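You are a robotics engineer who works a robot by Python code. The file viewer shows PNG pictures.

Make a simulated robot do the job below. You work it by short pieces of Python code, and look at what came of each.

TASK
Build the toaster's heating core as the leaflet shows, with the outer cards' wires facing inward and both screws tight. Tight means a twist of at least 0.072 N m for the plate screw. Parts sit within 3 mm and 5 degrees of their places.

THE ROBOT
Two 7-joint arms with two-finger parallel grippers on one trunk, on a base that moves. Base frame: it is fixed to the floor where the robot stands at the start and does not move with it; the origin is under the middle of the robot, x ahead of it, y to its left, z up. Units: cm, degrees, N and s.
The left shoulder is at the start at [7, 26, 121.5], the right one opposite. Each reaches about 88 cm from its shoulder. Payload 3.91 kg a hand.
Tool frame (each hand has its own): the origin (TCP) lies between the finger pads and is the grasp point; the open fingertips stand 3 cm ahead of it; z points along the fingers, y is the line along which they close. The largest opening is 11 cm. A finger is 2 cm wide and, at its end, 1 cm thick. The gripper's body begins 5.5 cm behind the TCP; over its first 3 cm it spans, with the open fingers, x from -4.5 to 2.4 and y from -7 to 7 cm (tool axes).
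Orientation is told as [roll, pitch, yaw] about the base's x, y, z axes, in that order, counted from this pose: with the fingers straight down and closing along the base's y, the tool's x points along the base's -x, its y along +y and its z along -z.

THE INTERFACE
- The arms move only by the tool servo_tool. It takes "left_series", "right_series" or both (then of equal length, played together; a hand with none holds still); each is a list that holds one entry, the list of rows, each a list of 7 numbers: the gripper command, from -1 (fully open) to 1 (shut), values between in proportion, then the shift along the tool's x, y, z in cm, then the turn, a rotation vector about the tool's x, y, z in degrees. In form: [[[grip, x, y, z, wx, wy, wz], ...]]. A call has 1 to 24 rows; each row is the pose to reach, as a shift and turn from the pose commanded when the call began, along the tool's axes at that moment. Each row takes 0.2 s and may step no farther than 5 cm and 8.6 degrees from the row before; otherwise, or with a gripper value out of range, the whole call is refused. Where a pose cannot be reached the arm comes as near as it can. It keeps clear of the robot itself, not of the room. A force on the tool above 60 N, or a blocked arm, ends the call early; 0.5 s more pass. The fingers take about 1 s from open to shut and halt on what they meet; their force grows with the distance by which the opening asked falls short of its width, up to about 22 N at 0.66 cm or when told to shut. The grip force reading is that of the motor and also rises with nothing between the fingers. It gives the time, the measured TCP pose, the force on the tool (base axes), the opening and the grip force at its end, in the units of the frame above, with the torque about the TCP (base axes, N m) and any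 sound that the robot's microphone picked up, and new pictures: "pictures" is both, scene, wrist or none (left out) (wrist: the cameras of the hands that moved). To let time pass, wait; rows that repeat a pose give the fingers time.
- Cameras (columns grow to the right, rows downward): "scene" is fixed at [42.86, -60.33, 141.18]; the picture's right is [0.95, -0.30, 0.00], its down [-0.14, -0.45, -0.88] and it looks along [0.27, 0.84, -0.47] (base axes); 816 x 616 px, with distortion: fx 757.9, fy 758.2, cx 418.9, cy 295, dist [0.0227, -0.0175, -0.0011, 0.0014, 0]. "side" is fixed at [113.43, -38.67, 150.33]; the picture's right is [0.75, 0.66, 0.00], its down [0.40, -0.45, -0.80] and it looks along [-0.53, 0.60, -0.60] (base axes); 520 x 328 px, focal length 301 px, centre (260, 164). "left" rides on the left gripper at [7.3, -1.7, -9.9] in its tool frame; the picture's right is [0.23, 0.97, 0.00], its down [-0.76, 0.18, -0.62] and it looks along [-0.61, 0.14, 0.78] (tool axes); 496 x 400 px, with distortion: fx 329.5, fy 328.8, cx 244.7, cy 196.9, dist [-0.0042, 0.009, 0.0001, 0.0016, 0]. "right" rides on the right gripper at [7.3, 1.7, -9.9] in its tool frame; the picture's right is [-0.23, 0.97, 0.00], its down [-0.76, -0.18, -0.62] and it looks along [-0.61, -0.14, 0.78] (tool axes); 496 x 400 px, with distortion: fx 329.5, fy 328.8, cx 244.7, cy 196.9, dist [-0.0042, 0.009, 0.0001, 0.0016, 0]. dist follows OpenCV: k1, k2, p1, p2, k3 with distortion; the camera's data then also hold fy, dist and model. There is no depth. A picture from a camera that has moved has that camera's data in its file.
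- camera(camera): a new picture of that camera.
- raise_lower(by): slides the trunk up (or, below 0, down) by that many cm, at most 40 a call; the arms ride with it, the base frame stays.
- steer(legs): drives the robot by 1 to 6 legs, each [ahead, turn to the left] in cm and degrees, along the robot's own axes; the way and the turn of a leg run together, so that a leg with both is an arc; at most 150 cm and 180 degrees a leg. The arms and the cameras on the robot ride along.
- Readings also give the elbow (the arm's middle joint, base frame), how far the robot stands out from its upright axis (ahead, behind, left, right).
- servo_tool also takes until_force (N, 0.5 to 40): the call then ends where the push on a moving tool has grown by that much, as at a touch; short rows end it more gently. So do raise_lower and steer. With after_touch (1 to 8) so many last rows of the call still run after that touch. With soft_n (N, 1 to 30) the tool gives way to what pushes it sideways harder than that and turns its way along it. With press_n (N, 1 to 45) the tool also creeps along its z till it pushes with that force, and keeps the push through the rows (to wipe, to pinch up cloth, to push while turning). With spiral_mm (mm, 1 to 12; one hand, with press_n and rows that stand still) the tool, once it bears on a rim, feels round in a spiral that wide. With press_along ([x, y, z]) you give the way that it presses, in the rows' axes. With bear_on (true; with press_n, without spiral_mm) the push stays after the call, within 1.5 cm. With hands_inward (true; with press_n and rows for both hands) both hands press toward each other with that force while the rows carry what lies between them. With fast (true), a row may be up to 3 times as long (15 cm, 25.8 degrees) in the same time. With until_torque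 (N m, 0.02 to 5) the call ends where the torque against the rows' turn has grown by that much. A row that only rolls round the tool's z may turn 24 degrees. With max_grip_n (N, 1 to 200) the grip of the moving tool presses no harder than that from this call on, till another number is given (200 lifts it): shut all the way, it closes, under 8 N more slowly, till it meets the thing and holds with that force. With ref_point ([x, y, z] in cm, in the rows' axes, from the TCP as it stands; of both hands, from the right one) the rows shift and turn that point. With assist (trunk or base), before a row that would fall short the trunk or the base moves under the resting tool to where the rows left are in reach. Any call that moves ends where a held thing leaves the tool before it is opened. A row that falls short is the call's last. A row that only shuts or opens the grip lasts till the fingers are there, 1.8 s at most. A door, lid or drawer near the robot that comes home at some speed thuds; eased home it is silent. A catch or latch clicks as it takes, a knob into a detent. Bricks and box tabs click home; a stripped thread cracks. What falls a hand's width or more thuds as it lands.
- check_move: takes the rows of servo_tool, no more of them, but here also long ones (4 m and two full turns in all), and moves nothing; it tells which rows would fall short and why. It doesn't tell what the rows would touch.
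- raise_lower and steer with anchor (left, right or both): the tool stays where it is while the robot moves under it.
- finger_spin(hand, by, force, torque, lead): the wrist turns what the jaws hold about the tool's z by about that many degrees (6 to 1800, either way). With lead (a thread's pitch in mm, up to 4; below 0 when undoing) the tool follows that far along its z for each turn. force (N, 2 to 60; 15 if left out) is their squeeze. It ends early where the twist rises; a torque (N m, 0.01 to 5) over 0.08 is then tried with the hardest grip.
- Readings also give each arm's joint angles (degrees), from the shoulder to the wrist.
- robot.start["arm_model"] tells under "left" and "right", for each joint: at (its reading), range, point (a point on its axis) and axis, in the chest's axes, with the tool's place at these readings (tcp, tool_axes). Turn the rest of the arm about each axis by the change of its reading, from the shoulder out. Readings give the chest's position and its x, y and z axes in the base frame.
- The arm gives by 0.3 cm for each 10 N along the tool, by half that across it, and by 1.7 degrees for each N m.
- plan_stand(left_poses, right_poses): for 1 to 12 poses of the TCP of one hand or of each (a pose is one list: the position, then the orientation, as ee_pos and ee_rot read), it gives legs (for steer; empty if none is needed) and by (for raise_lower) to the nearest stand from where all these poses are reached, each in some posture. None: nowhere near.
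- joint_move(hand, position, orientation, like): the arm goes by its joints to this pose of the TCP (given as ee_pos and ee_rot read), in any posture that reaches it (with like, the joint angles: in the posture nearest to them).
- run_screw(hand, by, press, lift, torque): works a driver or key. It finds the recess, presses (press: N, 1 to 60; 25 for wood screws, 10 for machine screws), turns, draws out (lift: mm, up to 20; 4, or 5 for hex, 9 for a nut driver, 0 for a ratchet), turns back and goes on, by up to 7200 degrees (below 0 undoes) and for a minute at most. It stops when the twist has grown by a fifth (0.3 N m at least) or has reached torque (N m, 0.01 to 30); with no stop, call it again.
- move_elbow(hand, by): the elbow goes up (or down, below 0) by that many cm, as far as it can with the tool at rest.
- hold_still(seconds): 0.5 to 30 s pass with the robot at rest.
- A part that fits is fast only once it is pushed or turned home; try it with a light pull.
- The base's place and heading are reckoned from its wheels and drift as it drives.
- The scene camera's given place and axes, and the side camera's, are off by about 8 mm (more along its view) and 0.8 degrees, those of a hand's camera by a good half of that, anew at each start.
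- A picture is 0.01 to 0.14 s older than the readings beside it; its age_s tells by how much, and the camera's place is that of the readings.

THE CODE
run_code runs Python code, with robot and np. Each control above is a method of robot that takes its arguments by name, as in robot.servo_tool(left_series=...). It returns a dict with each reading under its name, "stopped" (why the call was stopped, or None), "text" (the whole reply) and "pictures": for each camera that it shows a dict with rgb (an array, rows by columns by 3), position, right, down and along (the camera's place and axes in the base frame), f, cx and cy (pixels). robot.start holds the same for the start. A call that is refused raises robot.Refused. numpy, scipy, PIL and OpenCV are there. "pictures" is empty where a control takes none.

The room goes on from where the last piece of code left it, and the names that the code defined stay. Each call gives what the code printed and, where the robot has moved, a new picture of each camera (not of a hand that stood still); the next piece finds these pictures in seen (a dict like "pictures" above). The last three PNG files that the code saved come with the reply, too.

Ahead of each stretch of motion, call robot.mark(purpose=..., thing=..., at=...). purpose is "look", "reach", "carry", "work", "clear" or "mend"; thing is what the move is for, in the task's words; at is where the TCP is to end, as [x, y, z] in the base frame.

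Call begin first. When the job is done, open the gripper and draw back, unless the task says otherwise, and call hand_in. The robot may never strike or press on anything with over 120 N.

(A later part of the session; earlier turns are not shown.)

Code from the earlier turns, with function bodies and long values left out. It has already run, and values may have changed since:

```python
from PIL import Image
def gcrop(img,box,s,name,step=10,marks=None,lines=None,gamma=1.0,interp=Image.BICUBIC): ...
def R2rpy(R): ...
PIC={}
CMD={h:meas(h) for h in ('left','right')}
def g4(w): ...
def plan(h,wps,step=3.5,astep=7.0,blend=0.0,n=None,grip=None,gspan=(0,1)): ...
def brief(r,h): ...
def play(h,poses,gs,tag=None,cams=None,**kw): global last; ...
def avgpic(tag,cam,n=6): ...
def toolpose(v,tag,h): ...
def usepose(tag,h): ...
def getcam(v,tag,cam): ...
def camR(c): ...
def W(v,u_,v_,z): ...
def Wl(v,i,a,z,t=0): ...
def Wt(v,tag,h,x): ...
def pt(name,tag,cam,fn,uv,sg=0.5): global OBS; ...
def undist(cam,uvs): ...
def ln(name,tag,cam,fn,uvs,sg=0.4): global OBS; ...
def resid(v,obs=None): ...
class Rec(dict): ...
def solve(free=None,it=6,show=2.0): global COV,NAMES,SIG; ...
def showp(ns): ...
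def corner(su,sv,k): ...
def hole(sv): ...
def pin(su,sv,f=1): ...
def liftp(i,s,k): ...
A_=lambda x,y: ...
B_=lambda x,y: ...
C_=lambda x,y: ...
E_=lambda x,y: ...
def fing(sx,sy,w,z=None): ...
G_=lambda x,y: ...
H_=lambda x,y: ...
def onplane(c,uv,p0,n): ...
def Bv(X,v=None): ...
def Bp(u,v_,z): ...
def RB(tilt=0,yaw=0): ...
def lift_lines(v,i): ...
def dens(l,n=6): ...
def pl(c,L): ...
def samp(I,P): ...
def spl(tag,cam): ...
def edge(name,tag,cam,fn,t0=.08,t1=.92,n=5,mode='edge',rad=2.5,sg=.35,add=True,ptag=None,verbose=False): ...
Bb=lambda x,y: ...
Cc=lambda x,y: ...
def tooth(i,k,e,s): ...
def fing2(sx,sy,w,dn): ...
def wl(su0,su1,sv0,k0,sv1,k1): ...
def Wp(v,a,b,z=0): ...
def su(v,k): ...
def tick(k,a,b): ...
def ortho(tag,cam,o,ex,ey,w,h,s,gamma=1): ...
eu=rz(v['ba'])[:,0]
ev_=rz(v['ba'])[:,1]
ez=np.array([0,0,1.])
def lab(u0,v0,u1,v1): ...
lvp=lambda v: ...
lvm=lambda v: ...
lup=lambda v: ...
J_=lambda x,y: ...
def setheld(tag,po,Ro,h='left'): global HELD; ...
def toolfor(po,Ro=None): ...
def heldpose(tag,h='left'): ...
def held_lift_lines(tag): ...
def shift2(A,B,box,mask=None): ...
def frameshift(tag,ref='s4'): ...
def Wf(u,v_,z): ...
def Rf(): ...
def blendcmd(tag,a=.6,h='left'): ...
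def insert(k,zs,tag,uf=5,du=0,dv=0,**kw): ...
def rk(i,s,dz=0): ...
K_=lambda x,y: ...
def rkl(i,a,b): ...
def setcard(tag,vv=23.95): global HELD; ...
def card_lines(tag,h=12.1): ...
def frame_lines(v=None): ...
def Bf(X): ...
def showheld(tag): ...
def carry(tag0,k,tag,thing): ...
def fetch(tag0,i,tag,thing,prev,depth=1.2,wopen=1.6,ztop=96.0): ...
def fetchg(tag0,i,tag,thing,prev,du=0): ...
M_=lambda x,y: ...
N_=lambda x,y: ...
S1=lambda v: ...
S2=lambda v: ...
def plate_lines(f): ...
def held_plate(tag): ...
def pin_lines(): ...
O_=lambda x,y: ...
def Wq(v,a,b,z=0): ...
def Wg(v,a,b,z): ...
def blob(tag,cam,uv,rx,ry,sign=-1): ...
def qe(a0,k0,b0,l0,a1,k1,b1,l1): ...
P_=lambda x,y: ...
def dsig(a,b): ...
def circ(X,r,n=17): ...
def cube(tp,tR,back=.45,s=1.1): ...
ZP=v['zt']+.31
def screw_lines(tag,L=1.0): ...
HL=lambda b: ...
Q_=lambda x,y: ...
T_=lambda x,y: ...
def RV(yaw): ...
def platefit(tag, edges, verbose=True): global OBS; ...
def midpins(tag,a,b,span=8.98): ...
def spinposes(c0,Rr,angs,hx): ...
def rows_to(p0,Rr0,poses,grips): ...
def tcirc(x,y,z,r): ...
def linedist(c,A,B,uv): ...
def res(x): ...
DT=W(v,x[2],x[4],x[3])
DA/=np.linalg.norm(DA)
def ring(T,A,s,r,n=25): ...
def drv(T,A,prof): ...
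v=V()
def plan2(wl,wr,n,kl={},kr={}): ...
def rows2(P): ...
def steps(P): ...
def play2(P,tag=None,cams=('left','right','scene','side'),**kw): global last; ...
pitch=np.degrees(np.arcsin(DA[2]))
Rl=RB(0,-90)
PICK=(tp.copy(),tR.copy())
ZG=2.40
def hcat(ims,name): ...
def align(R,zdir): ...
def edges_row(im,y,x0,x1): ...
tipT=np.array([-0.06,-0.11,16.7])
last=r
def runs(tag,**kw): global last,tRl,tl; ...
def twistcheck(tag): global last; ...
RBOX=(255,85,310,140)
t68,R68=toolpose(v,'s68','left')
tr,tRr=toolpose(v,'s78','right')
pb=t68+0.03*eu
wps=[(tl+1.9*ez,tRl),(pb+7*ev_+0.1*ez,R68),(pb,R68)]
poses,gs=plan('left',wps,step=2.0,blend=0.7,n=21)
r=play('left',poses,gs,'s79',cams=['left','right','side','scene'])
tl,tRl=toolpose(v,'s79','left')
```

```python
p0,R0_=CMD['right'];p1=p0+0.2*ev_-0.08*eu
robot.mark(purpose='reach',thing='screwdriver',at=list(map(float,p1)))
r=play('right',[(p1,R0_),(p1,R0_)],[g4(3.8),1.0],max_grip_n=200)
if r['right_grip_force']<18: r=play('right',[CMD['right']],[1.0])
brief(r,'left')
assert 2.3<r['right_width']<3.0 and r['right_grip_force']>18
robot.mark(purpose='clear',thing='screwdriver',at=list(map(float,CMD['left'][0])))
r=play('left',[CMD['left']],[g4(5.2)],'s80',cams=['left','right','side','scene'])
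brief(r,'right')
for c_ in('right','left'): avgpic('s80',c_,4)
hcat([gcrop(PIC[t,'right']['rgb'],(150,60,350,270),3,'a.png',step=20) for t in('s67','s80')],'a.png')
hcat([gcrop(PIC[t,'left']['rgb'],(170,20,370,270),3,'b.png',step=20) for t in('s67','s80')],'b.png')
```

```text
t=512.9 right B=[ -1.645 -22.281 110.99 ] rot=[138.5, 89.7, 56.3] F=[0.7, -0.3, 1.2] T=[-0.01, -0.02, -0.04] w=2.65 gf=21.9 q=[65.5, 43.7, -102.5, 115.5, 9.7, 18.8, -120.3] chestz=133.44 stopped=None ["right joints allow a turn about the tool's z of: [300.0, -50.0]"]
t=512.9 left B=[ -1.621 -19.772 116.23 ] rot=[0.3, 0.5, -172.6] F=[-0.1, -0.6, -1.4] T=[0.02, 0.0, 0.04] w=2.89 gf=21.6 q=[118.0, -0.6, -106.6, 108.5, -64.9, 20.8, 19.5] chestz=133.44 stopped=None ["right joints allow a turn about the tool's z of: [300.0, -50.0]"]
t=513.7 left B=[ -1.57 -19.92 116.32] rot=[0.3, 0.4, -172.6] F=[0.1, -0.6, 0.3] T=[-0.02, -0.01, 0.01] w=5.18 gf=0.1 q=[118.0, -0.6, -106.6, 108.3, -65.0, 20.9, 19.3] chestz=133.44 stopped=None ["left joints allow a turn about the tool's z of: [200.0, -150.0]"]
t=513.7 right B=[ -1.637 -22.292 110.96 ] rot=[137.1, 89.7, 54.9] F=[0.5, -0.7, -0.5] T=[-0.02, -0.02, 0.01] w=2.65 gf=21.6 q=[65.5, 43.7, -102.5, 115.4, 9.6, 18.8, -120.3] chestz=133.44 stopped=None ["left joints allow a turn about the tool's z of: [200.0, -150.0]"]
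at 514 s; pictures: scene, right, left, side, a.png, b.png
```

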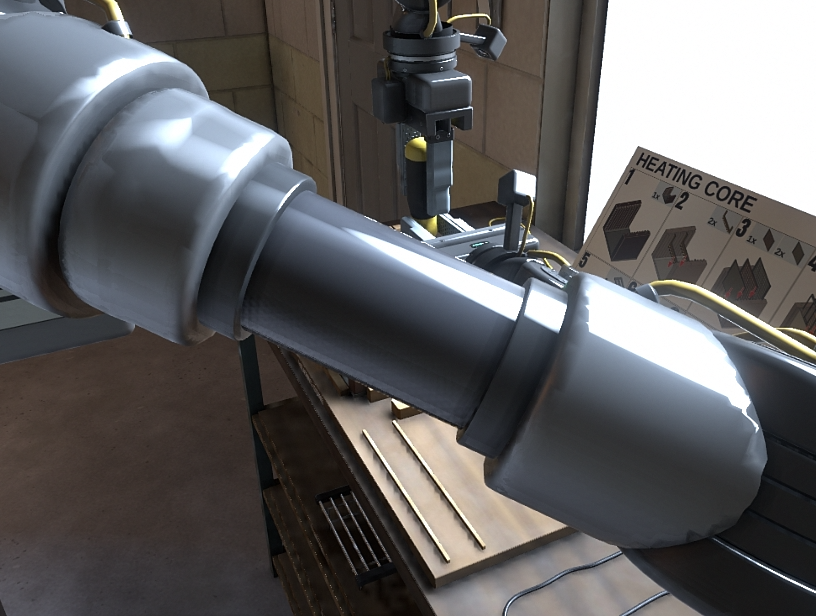

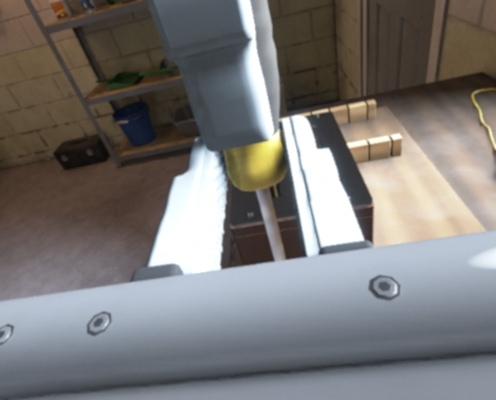

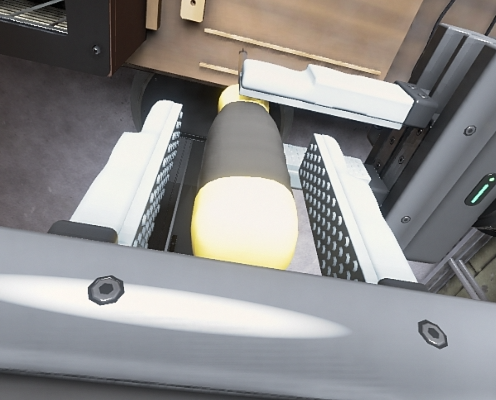

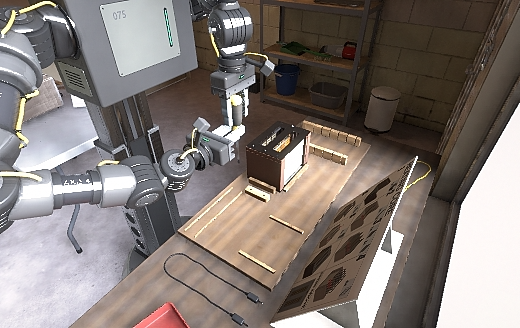

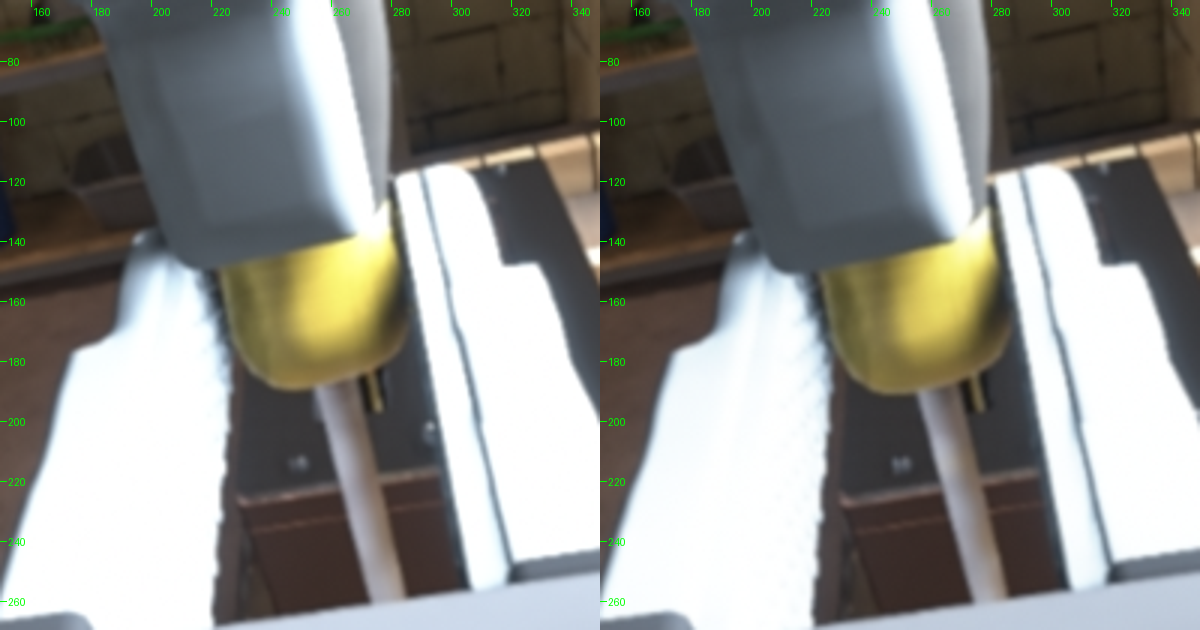

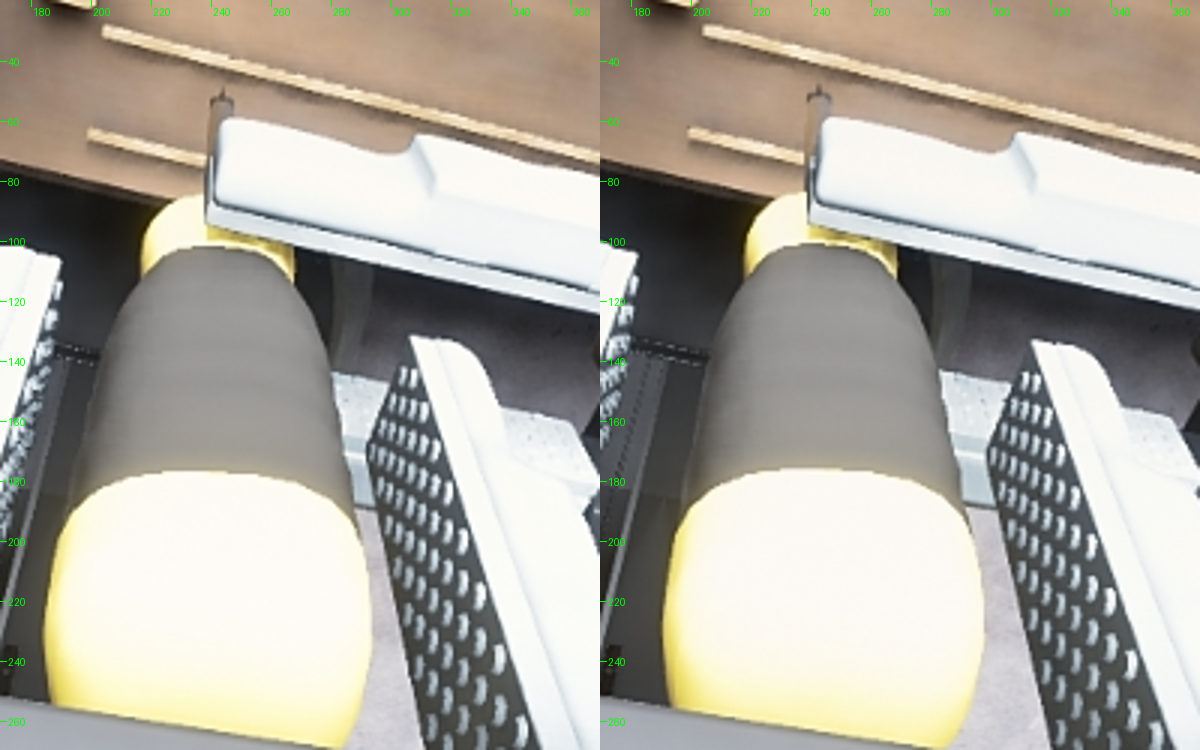

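```python
blendcmd('s80',0.5,'right');blendcmd('s80',0.5,'left')
pL,RL=CMD['left']
pend=W(v,2,5,126)
Pl=plan('left',[(pL+9.3*ez,RL),(pend,Rl)],n=20,step=2.0,blend=0.7,grip=-1.0,gspan=(.45,.95))
Pl=(Pl[0]+[Pl[0][-1]]*4,Pl[1]+[-1.0]*4)
p0,R0_=CMD['right'];n0=p0+R0_@[0,0,ZG]
Rput=RB(pitch+0.2)
pput=PICK[0]+0.09*eu       # middle between the rails
print('put',Bv(pput),'rails',-7.87,-3.97)
n1=pput+Rput@[0,0,ZG]+5*ez
wr=[]
for t in np.linspace(1,0,7)[1:]:
    Rk=RB(pitch+0.2+(90-pitch-0.2)*t);wr.append((n1*(1-t)+n0*t-Rk@[0,0,ZG],Rk))
wr.append((pput+1.5*ez,Rput))
Pr=plan('right',wr,n=19,step=1.8,blend=0.9)
P={'left':Pl,'right':([CMD['right']]*5+Pr[0],[1.0]*5+Pr[1])}
steps(P);print(robot.check_move(**rows2(P))['text'])
for (a,Ra_),(b,Rb_) in zip(P['left'][0],P['right'][0]):
    print(Bv(a+Ra_@[0,0,3]).round(1),'rear',Bv(b+Rb_@[9.1,0,ZG]).round(1),'tip',Bv(b+Rb_@[-11.6,0,ZG]).round(1))
```

```text
put [ -5.926 -25.755  87.405] rails -7.87 -3.97
left max step 2.16 max turn 0.04
right max step 1.61 max turn 6.56
every row is in reach
[ -1.6 -20.  113.5] rear [ -1.6 -19.9 120.1] tip [ -1.6 -19.8  99.4]
[ -1.6 -20.  114.3] rear [ -1.6 -19.9 120.1] tip [ -1.6 -19.8  99.4]
[ -1.6 -20.  115.7] rear [ -1.6 -19.9 120.1] tip [ -1.6 -19.8  99.4]
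[ -1.6 -20.  117.6] rear [ -1.6 -19.9 120.1] tip [ -1.6 -19.8  99.4]
[ -1.6 -20.  119.7] rear [ -1.6 -19.9 120.1] tip [ -1.6 -19.8  99.4]
[ -1.6 -19.8 121.8] rear [ -1.7 -19.8 119.9] tip [ -1.6 -20.1  99.2]
[ -1.4 -18.5 122.6] rear [ -1.8 -19.5 119.2] tip [ -1.8 -20.7  98.6]
[ -1.1 -16.4 122.6] rear [ -2.  -19.1 118.1] tip [ -2.  -21.9  97.6]
[ -0.7 -14.2 122.7] rear [ -2.3 -18.6 116.5] tip [ -2.3 -23.5  96.4]
[ -0.4 -12.1 122.7] rear [ -2.6 -18.  114.6] tip [ -2.6 -25.2  95.2]
[ -0.1 -10.  122.7] rear [ -3.  -17.5 112.6] tip [ -3.  -26.8  94.1]
[  0.2  -7.8 122.8] rear [ -3.3 -17.1 110.4] tip [ -3.3 -28.4  93.2]
[  0.5  -5.7 122.8] rear [ -3.6 -16.7 108.2] tip [ -3.6 -29.9  92.3]
[  0.8  -3.5 122.8] rear [ -3.9 -16.3 105.9] tip [ -3.9 -31.3  91.6]
[  1.1  -1.4 122.9] rear [ -4.3 -16.1 103.5] tip [ -4.3 -32.6  91.1]
[  1.4   0.7 122.9] rear [ -4.6 -16.  101. ] tip [ -4.6 -33.8  90.6]
[  1.7   2.6 123. ] rear [ -4.9 -15.9  98.5] tip [ -4.9 -34.9  90.1]
[  1.8   3.9 123. ] rear [ -5.3 -16.   95.9] tip [ -5.3 -35.8  89.8]
[  2.    4.7 123. ] rear [ -5.6 -16.2  93.3] tip [ -5.6 -36.5  89.5]
[  2.   5. 123.] rear [ -5.8 -16.5  90.7] tip [ -5.8 -37.1  89.2]
[  2.   5. 123.] rear [ -5.9 -16.5  89.1] tip [ -5.9 -37.2  87.7]
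[  2.   5. 123.] rear [ -5.9 -16.5  88. ] tip [ -5.9 -37.2  86.6]
[  2.   5. 123.] rear [ -5.9 -16.5  87.4] tip [ -5.9 -37.2  85.9]
[  2.   5. 123.] rear [ -5.9 -16.5  87.2] tip [ -5.9 -37.2  85.7]
at 514 s; pictures: scene, side
```

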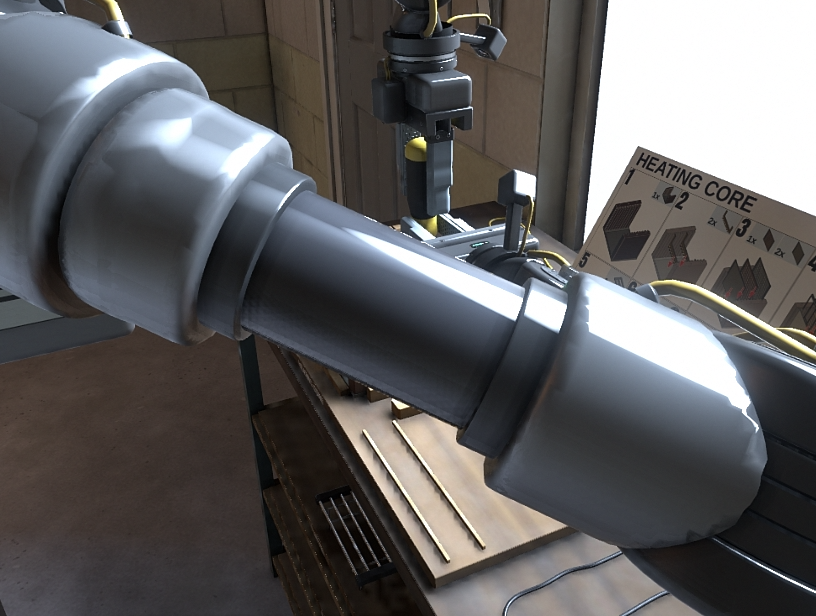

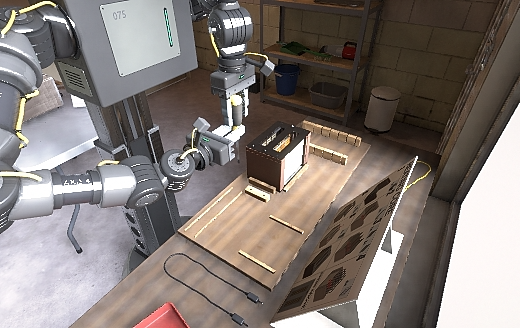

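```python
robot.mark(purpose='carry',thing='screwdriver',at=list(map(float,pput)))
r=play2(P,'s81')
for c_ in('scene','right','left'): avgpic('s81',c_,6)
tr,tRr=toolpose(v,'s81','right');print(Bv(tr),R2rpy(tRr))
cs=getcam(v,'s81','scene');cr=getcam(v,'s81','right')
T1=tr+tRr@[-11.45,0.03,2.40];A1=tRr[:,0]
print('tip',Bv(T1),'rear',Bv(T1+20.4*A1))
gcrop(PIC['s81','scene']['rgb'],(350,400,500,570),6,'a.png',gamma=.9,step=10,lines=pl(cs,[[T1,T1+10*A1]]))
gcrop(PIC['s81','left']['rgb'],(90,0,400,200),4,'b.png',gamma=.7,step=20)
```

```text
t=519.0 left B=[  1.852   5.047 125.98 ] rot=[0.0, 0.1, -172.5] F=[-0.3, 0.5, 0.1] T=[0.01, -0.04, 0.0] w=10.99 gf=0.1 q=[135.2, 32.7, -118.3, 116.0, -72.0, 32.5, -11.0] chestz=133.32 stopped=None ["left joints allow a turn about the tool's z of: [160.0, -180.0]", "right joints allow a turn about the tool's z of: [260.0, -100.0]"]
t=519.0 right B=[ -6.053 -25.806  88.9  ] rot=[0.4, 4.3, -82.4] F=[0.5, 0.0, 0.6] T=[0.0, -0.01, 0.03] w=2.65 gf=22.4 q=[85.0, 5.2, -125.4, 109.6, -52.9, -17.1, -80.0] chestz=133.32 stopped=None ["left joints allow a turn about the tool's z of: [160.0, -180.0]", "right joints allow a turn about the tool's z of: [260.0, -100.0]"]
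[ -6.044 -25.852  88.906] [  0.345   4.257 -82.441]
tip [ -6.017 -37.092  85.663] rear [ -5.986 -16.749  87.177]
at 519 s; pictures: scene, right, left, side, a.png, b.png
```

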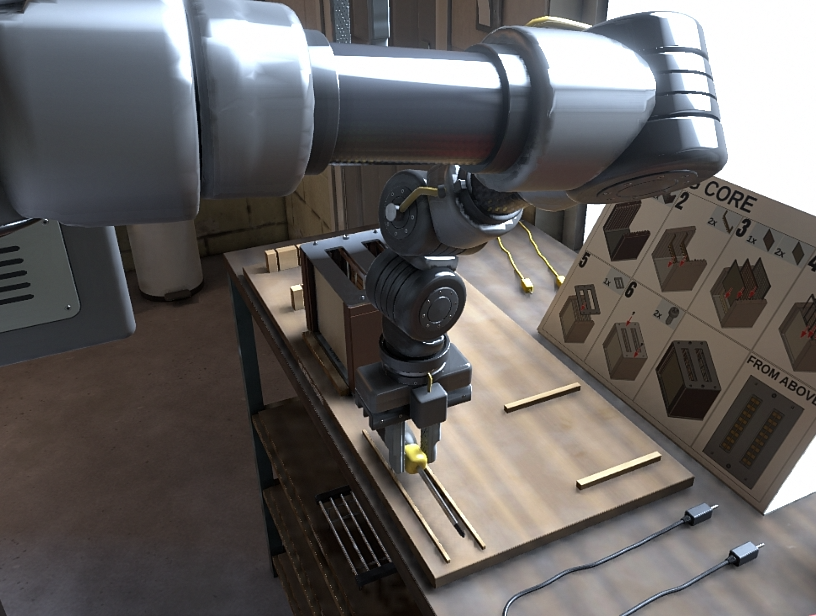

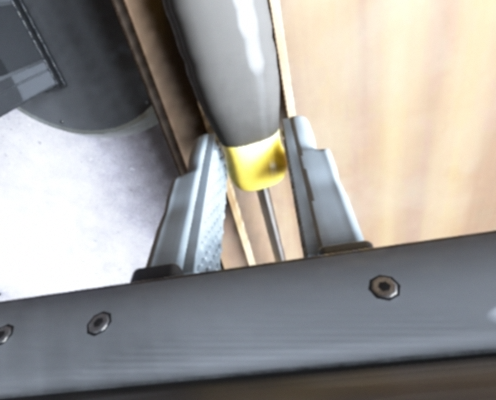

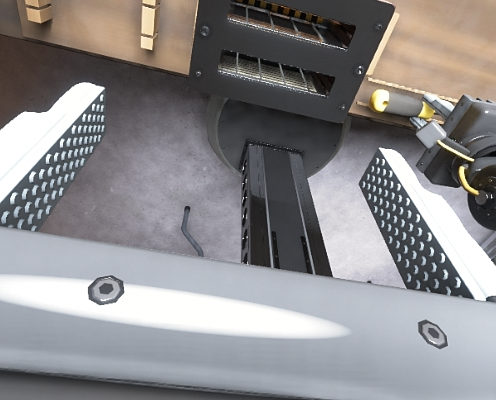

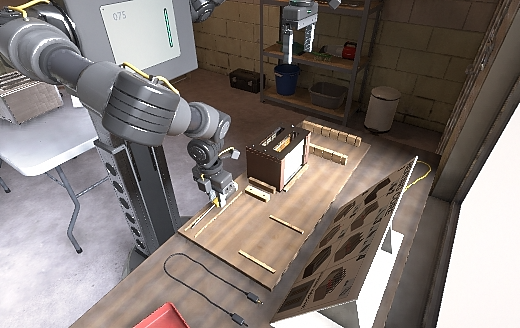

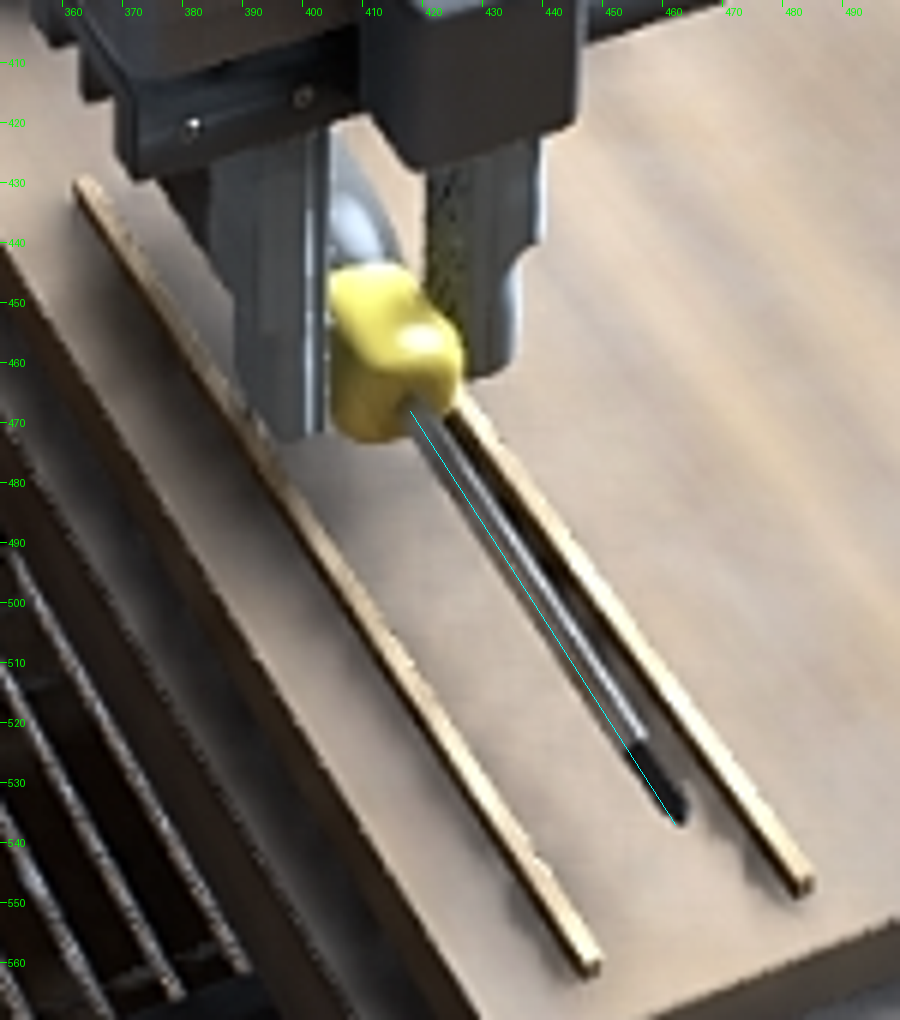

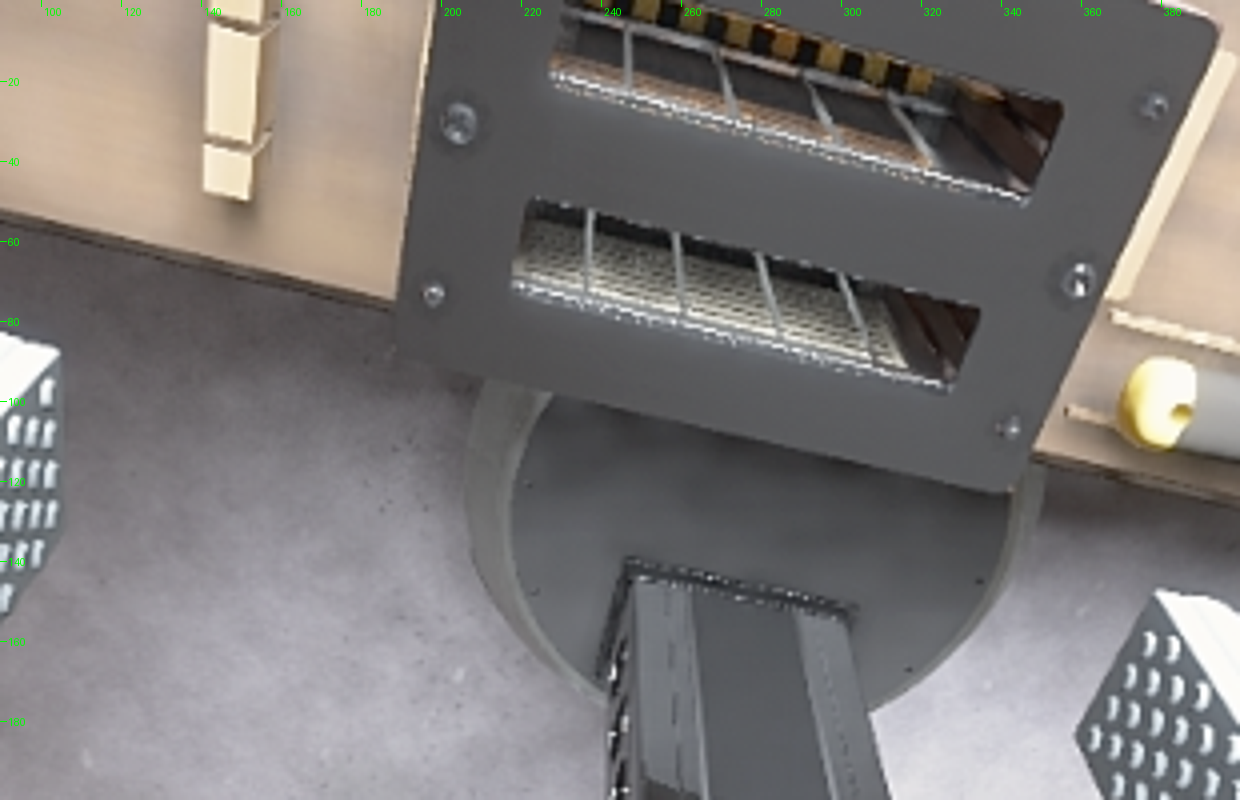

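```python
p0,R0_=CMD['right']
Rn=RB(pitch-0.1)
poses=[(p0-z*ez,Rn) for z in(0.35,0.75,1.05,1.25,1.4,1.5,1.58)]
r=play('right',poses,[1.0]*len(poses),until_force=2.0)
robot.mark(purpose='clear',thing='screwdriver',at=[70,-26,124])
r=play('right',[CMD['right']],[g4(4.4)],'s82',cams=['right','scene','left'])
gcrop(PIC['s82','scene']['rgb'],(350,400,500,570),6,'a.png',gamma=.9,step=10,lines=pl(cs,[[DT,DT+10*DA]]))
```

```text
t=521.0 right B=[ -5.947 -25.84   87.51 ] rot=[0.1, 3.7, -82.4] F=[-0.3, 0.6, 0.7] T=[0.01, 0.01, -0.02] w=2.65 gf=22.4 q=[83.3, 4.8, -126.1, 107.1, -52.4, -17.1, -81.7] chestz=133.32 stopped=stopped in row 7 (right hand): the force on the tool changed by as much as was asked; the commanded pose now lies on the row's line, as far along as the tool got ["right joints allow a turn about the tool's z of: [260.0, -90.0]", "stopped in row 7 (right hand): the force on the tool changed by as much as was asked; the commanded pose now lies on the row's line, as far along as the tool got"]
t=521.6 right B=[ -5.915 -25.824  87.49 ] rot=[0.1, 3.7, -82.4] F=[-0.6, -0.5, 0.4] T=[0.03, 0.02, 0.04] w=4.33 gf=0.1 q=[83.3, 4.8, -126.1, 107.1, -52.4, -17.1, -81.7] chestz=133.25 stopped=None ["right joints allow a turn about the tool's z of: [260.0, -90.0]"]
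at 522 s; pictures: scene, right, side, a.png
```

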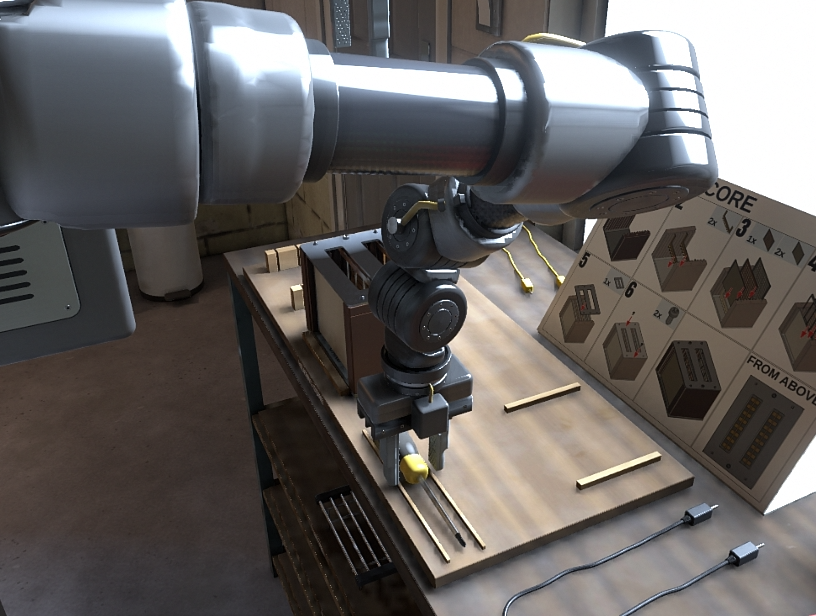

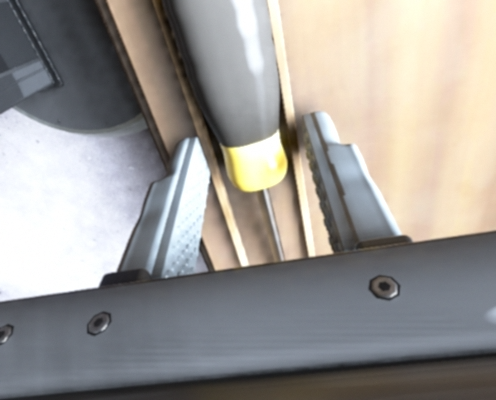

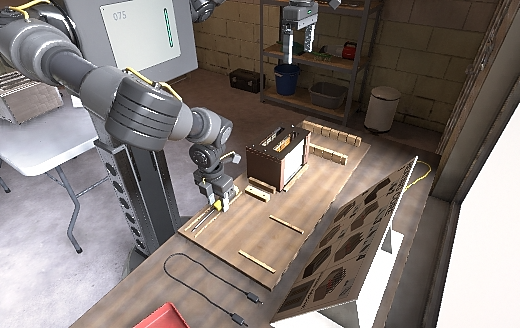

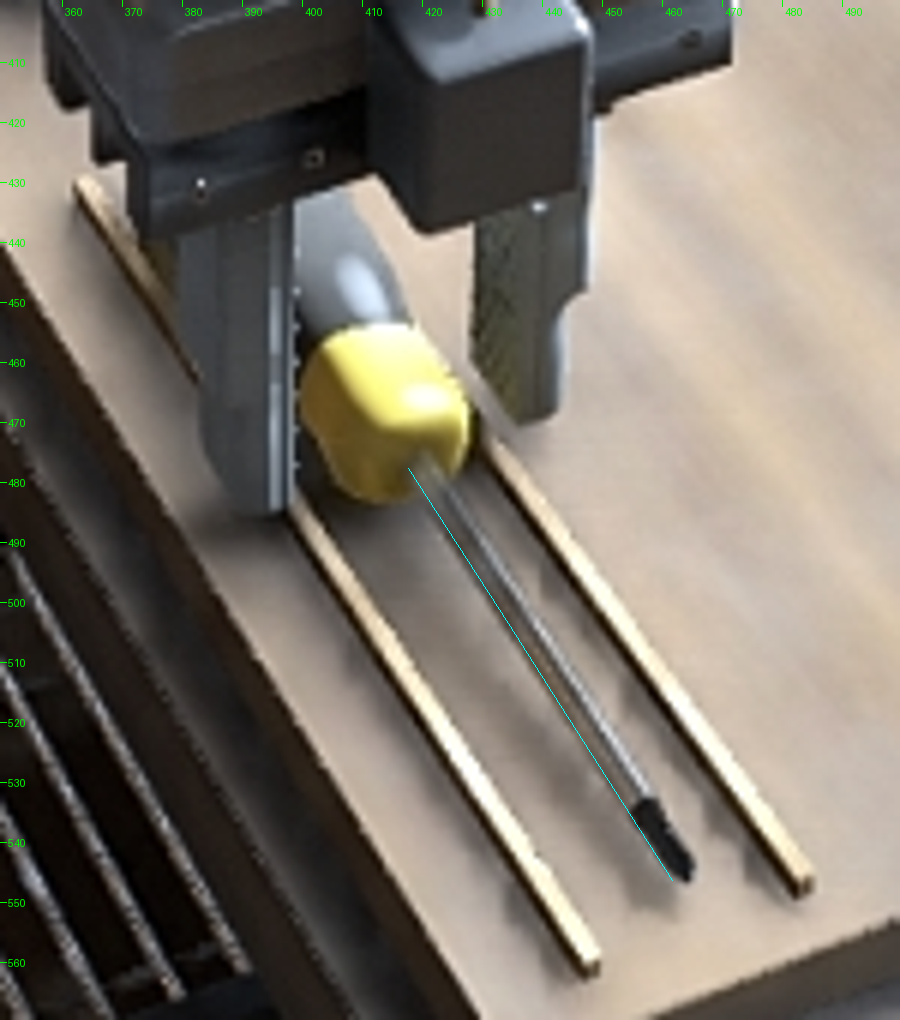

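```python
p0,R0_=CMD['right']
pe=np.array([72,-28,128.])
robot.mark(purpose='clear',thing='screwdriver',at=list(map(float,pe)))
poses,gs=plan('right',[(p0+10*ez,R0_),(pe,RB(0))],step=3.2,blend=1.2,grip=-1.0,gspan=(.3,.8))
steps({'right':(poses,gs)});print(robot.check_move(right_series=[rows_to(*CMD['right'],poses,gs)])['text'])
r=play('right',poses,gs,'s83',cams=['left','right','scene','side'])
avgpic('s83','scene',16);avgpic('s83','side',10);avgpic('s83','left',8)
cs=getcam(v,'s83','scene')
L=[]
for sv in(-1,1):
    c0=Wf(-0.07,sv*8.66,ZP);L+=[circ(c0,.465),circ(c0+.36*ez,.4)]
gcrop(PIC['s83','scene']['rgb'],(290,215,460,330),7,'a.png',gamma=.7,step=10)
hcat([gcrop(PIC['s83','scene']['rgb'],b,18,'b.png',gamma=.6,step=5,lines=pl(cs,L)) for b in[(375,275,415,305),(325,222,365,252)]],'b.png')
gcrop(PIC['s83','scene']['rgb'],(535,140,816,520),3,'c.png',gamma=.7,step=0)
```

```text
right max step 3.02 max turn 0.26
every row is in reach
t=526.5 right B=[  1.196 -55.454 127.94 ] rot=[0.0, 0.5, -82.1] F=[0.3, 0.1, 0.6] T=[0.01, 0.03, 0.03] w=10.95 gf=0.2 q=[145.4, 43.3, -132.3, 112.8, -75.6, 34.8, -120.8] chestz=133.38 stopped=None ["right joints allow a turn about the tool's z of: [290.0, -50.0]"]
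at 527 s; pictures: scene, right, side, a.png, b.png, c.png
```

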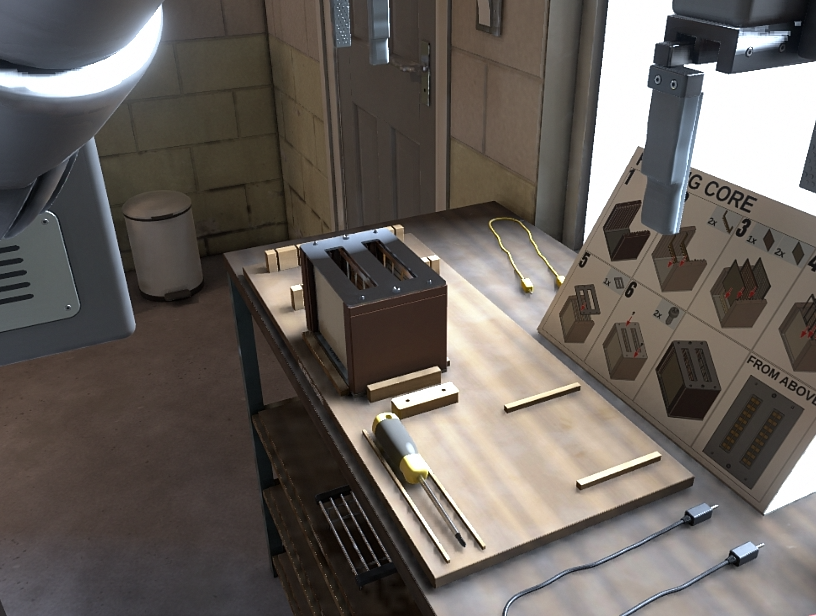

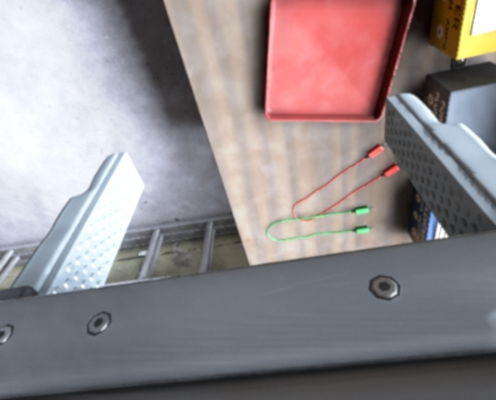

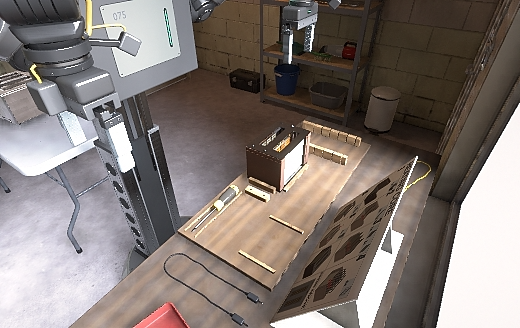

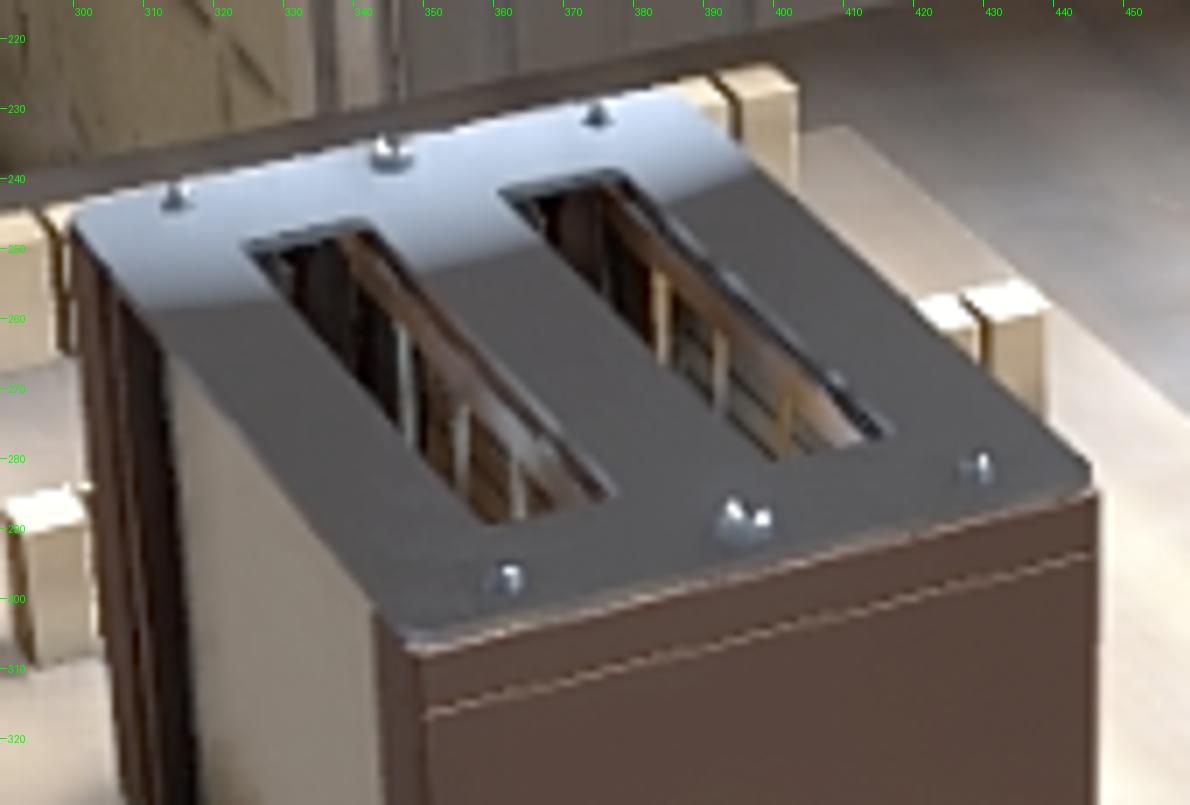

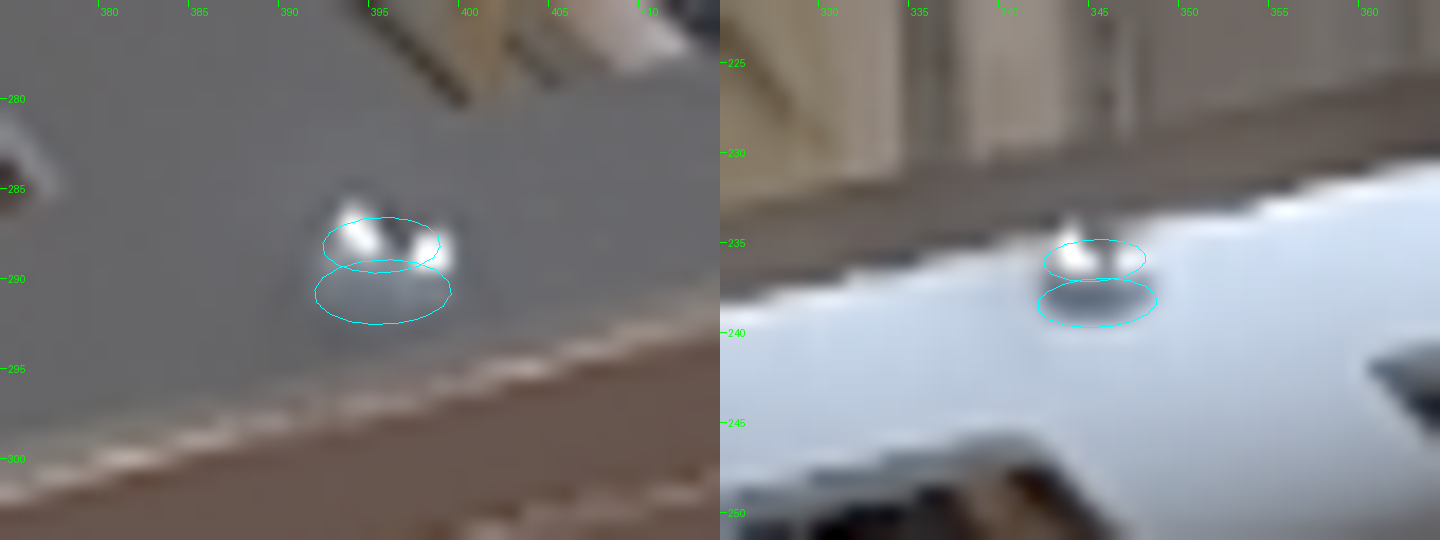

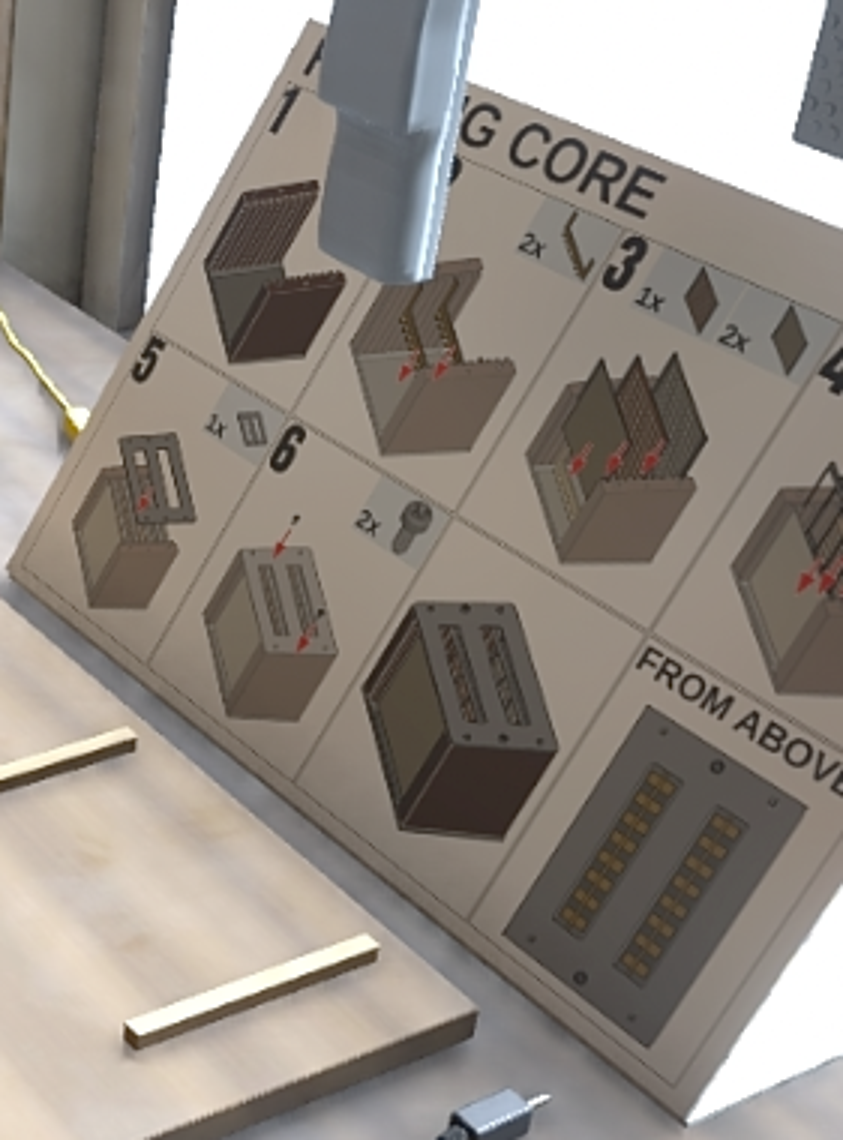

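```python
hcat([Image.fromarray(PIC[t,'scene']['rgb']) for t in('s0','s83')],'a.png')
hcat([Image.fromarray(PIC[t,'side']['rgb']).resize((936,590),Image.BICUBIC) for t in('s0','s83')],'b.png')
for cam,boxes in [('scene',{'leaflet':(560,330,700,430),'yellow lead':(480,212,545,300),'grey lead':(600,495,770,610),'board edge':(560,440,700,500)})]:
    for k,b in boxes.items(): print(k,np.round(shift2(PIC['s0',cam]['rgb'],PIC['s83',cam]['rgb'],b)[0],2))
print(last['left_width'],last['right_width'])
```

```text
leaflet [0.03 0.01]
yellow lead [0.03 0.04]
grey lead [-0.04  0.01]
board edge [-0.53  0.18]
10.99 10.95
at 527 s; pictures: a.png, b.png
```

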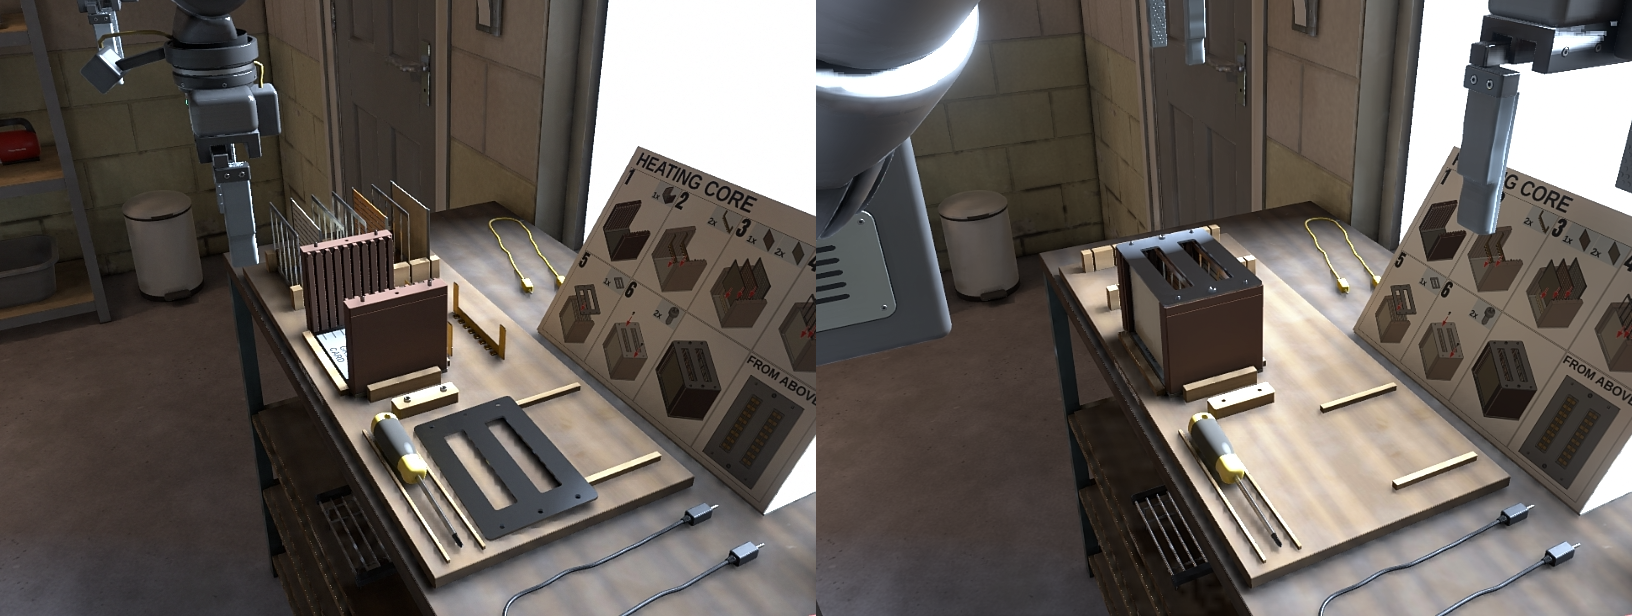

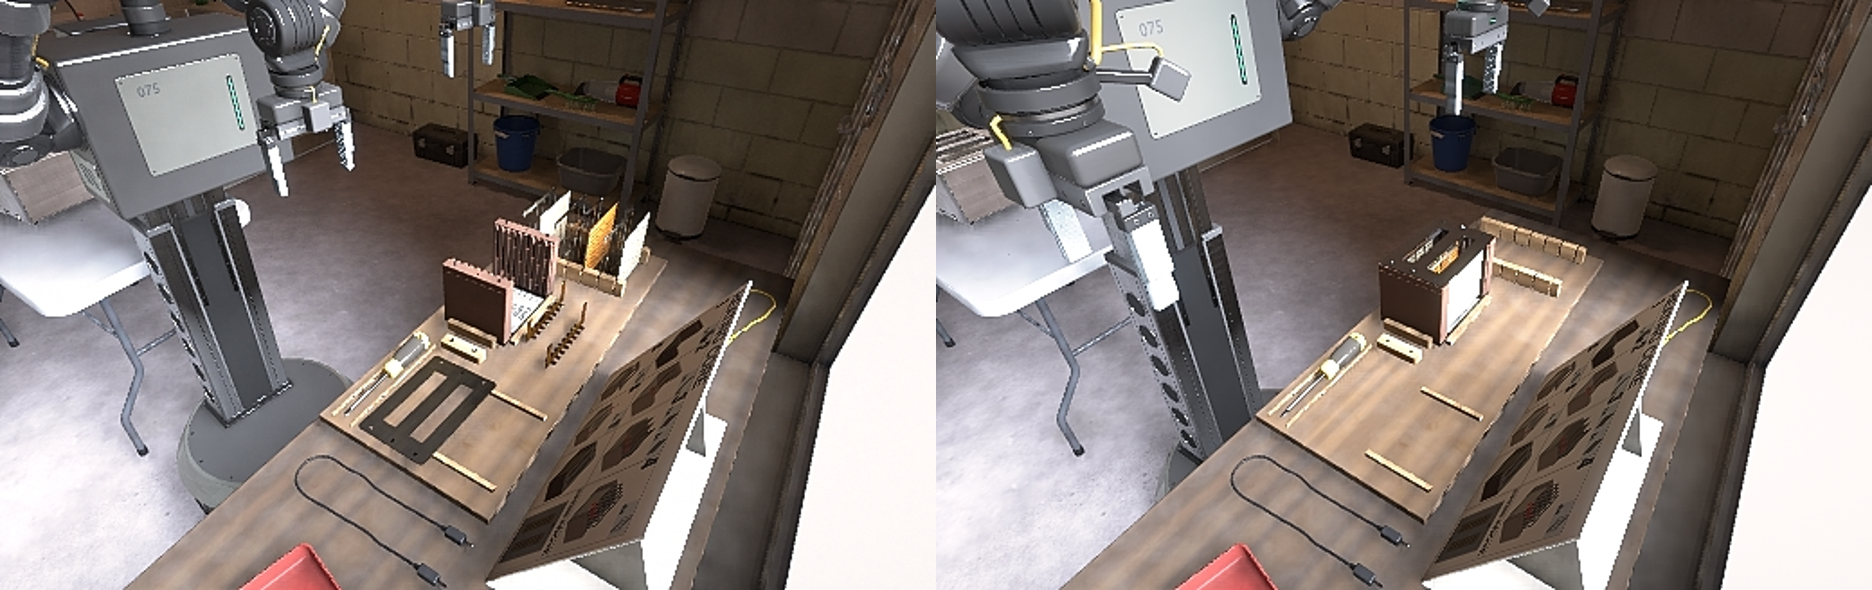

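Request:
hand_in()

```text
Handed in.
```

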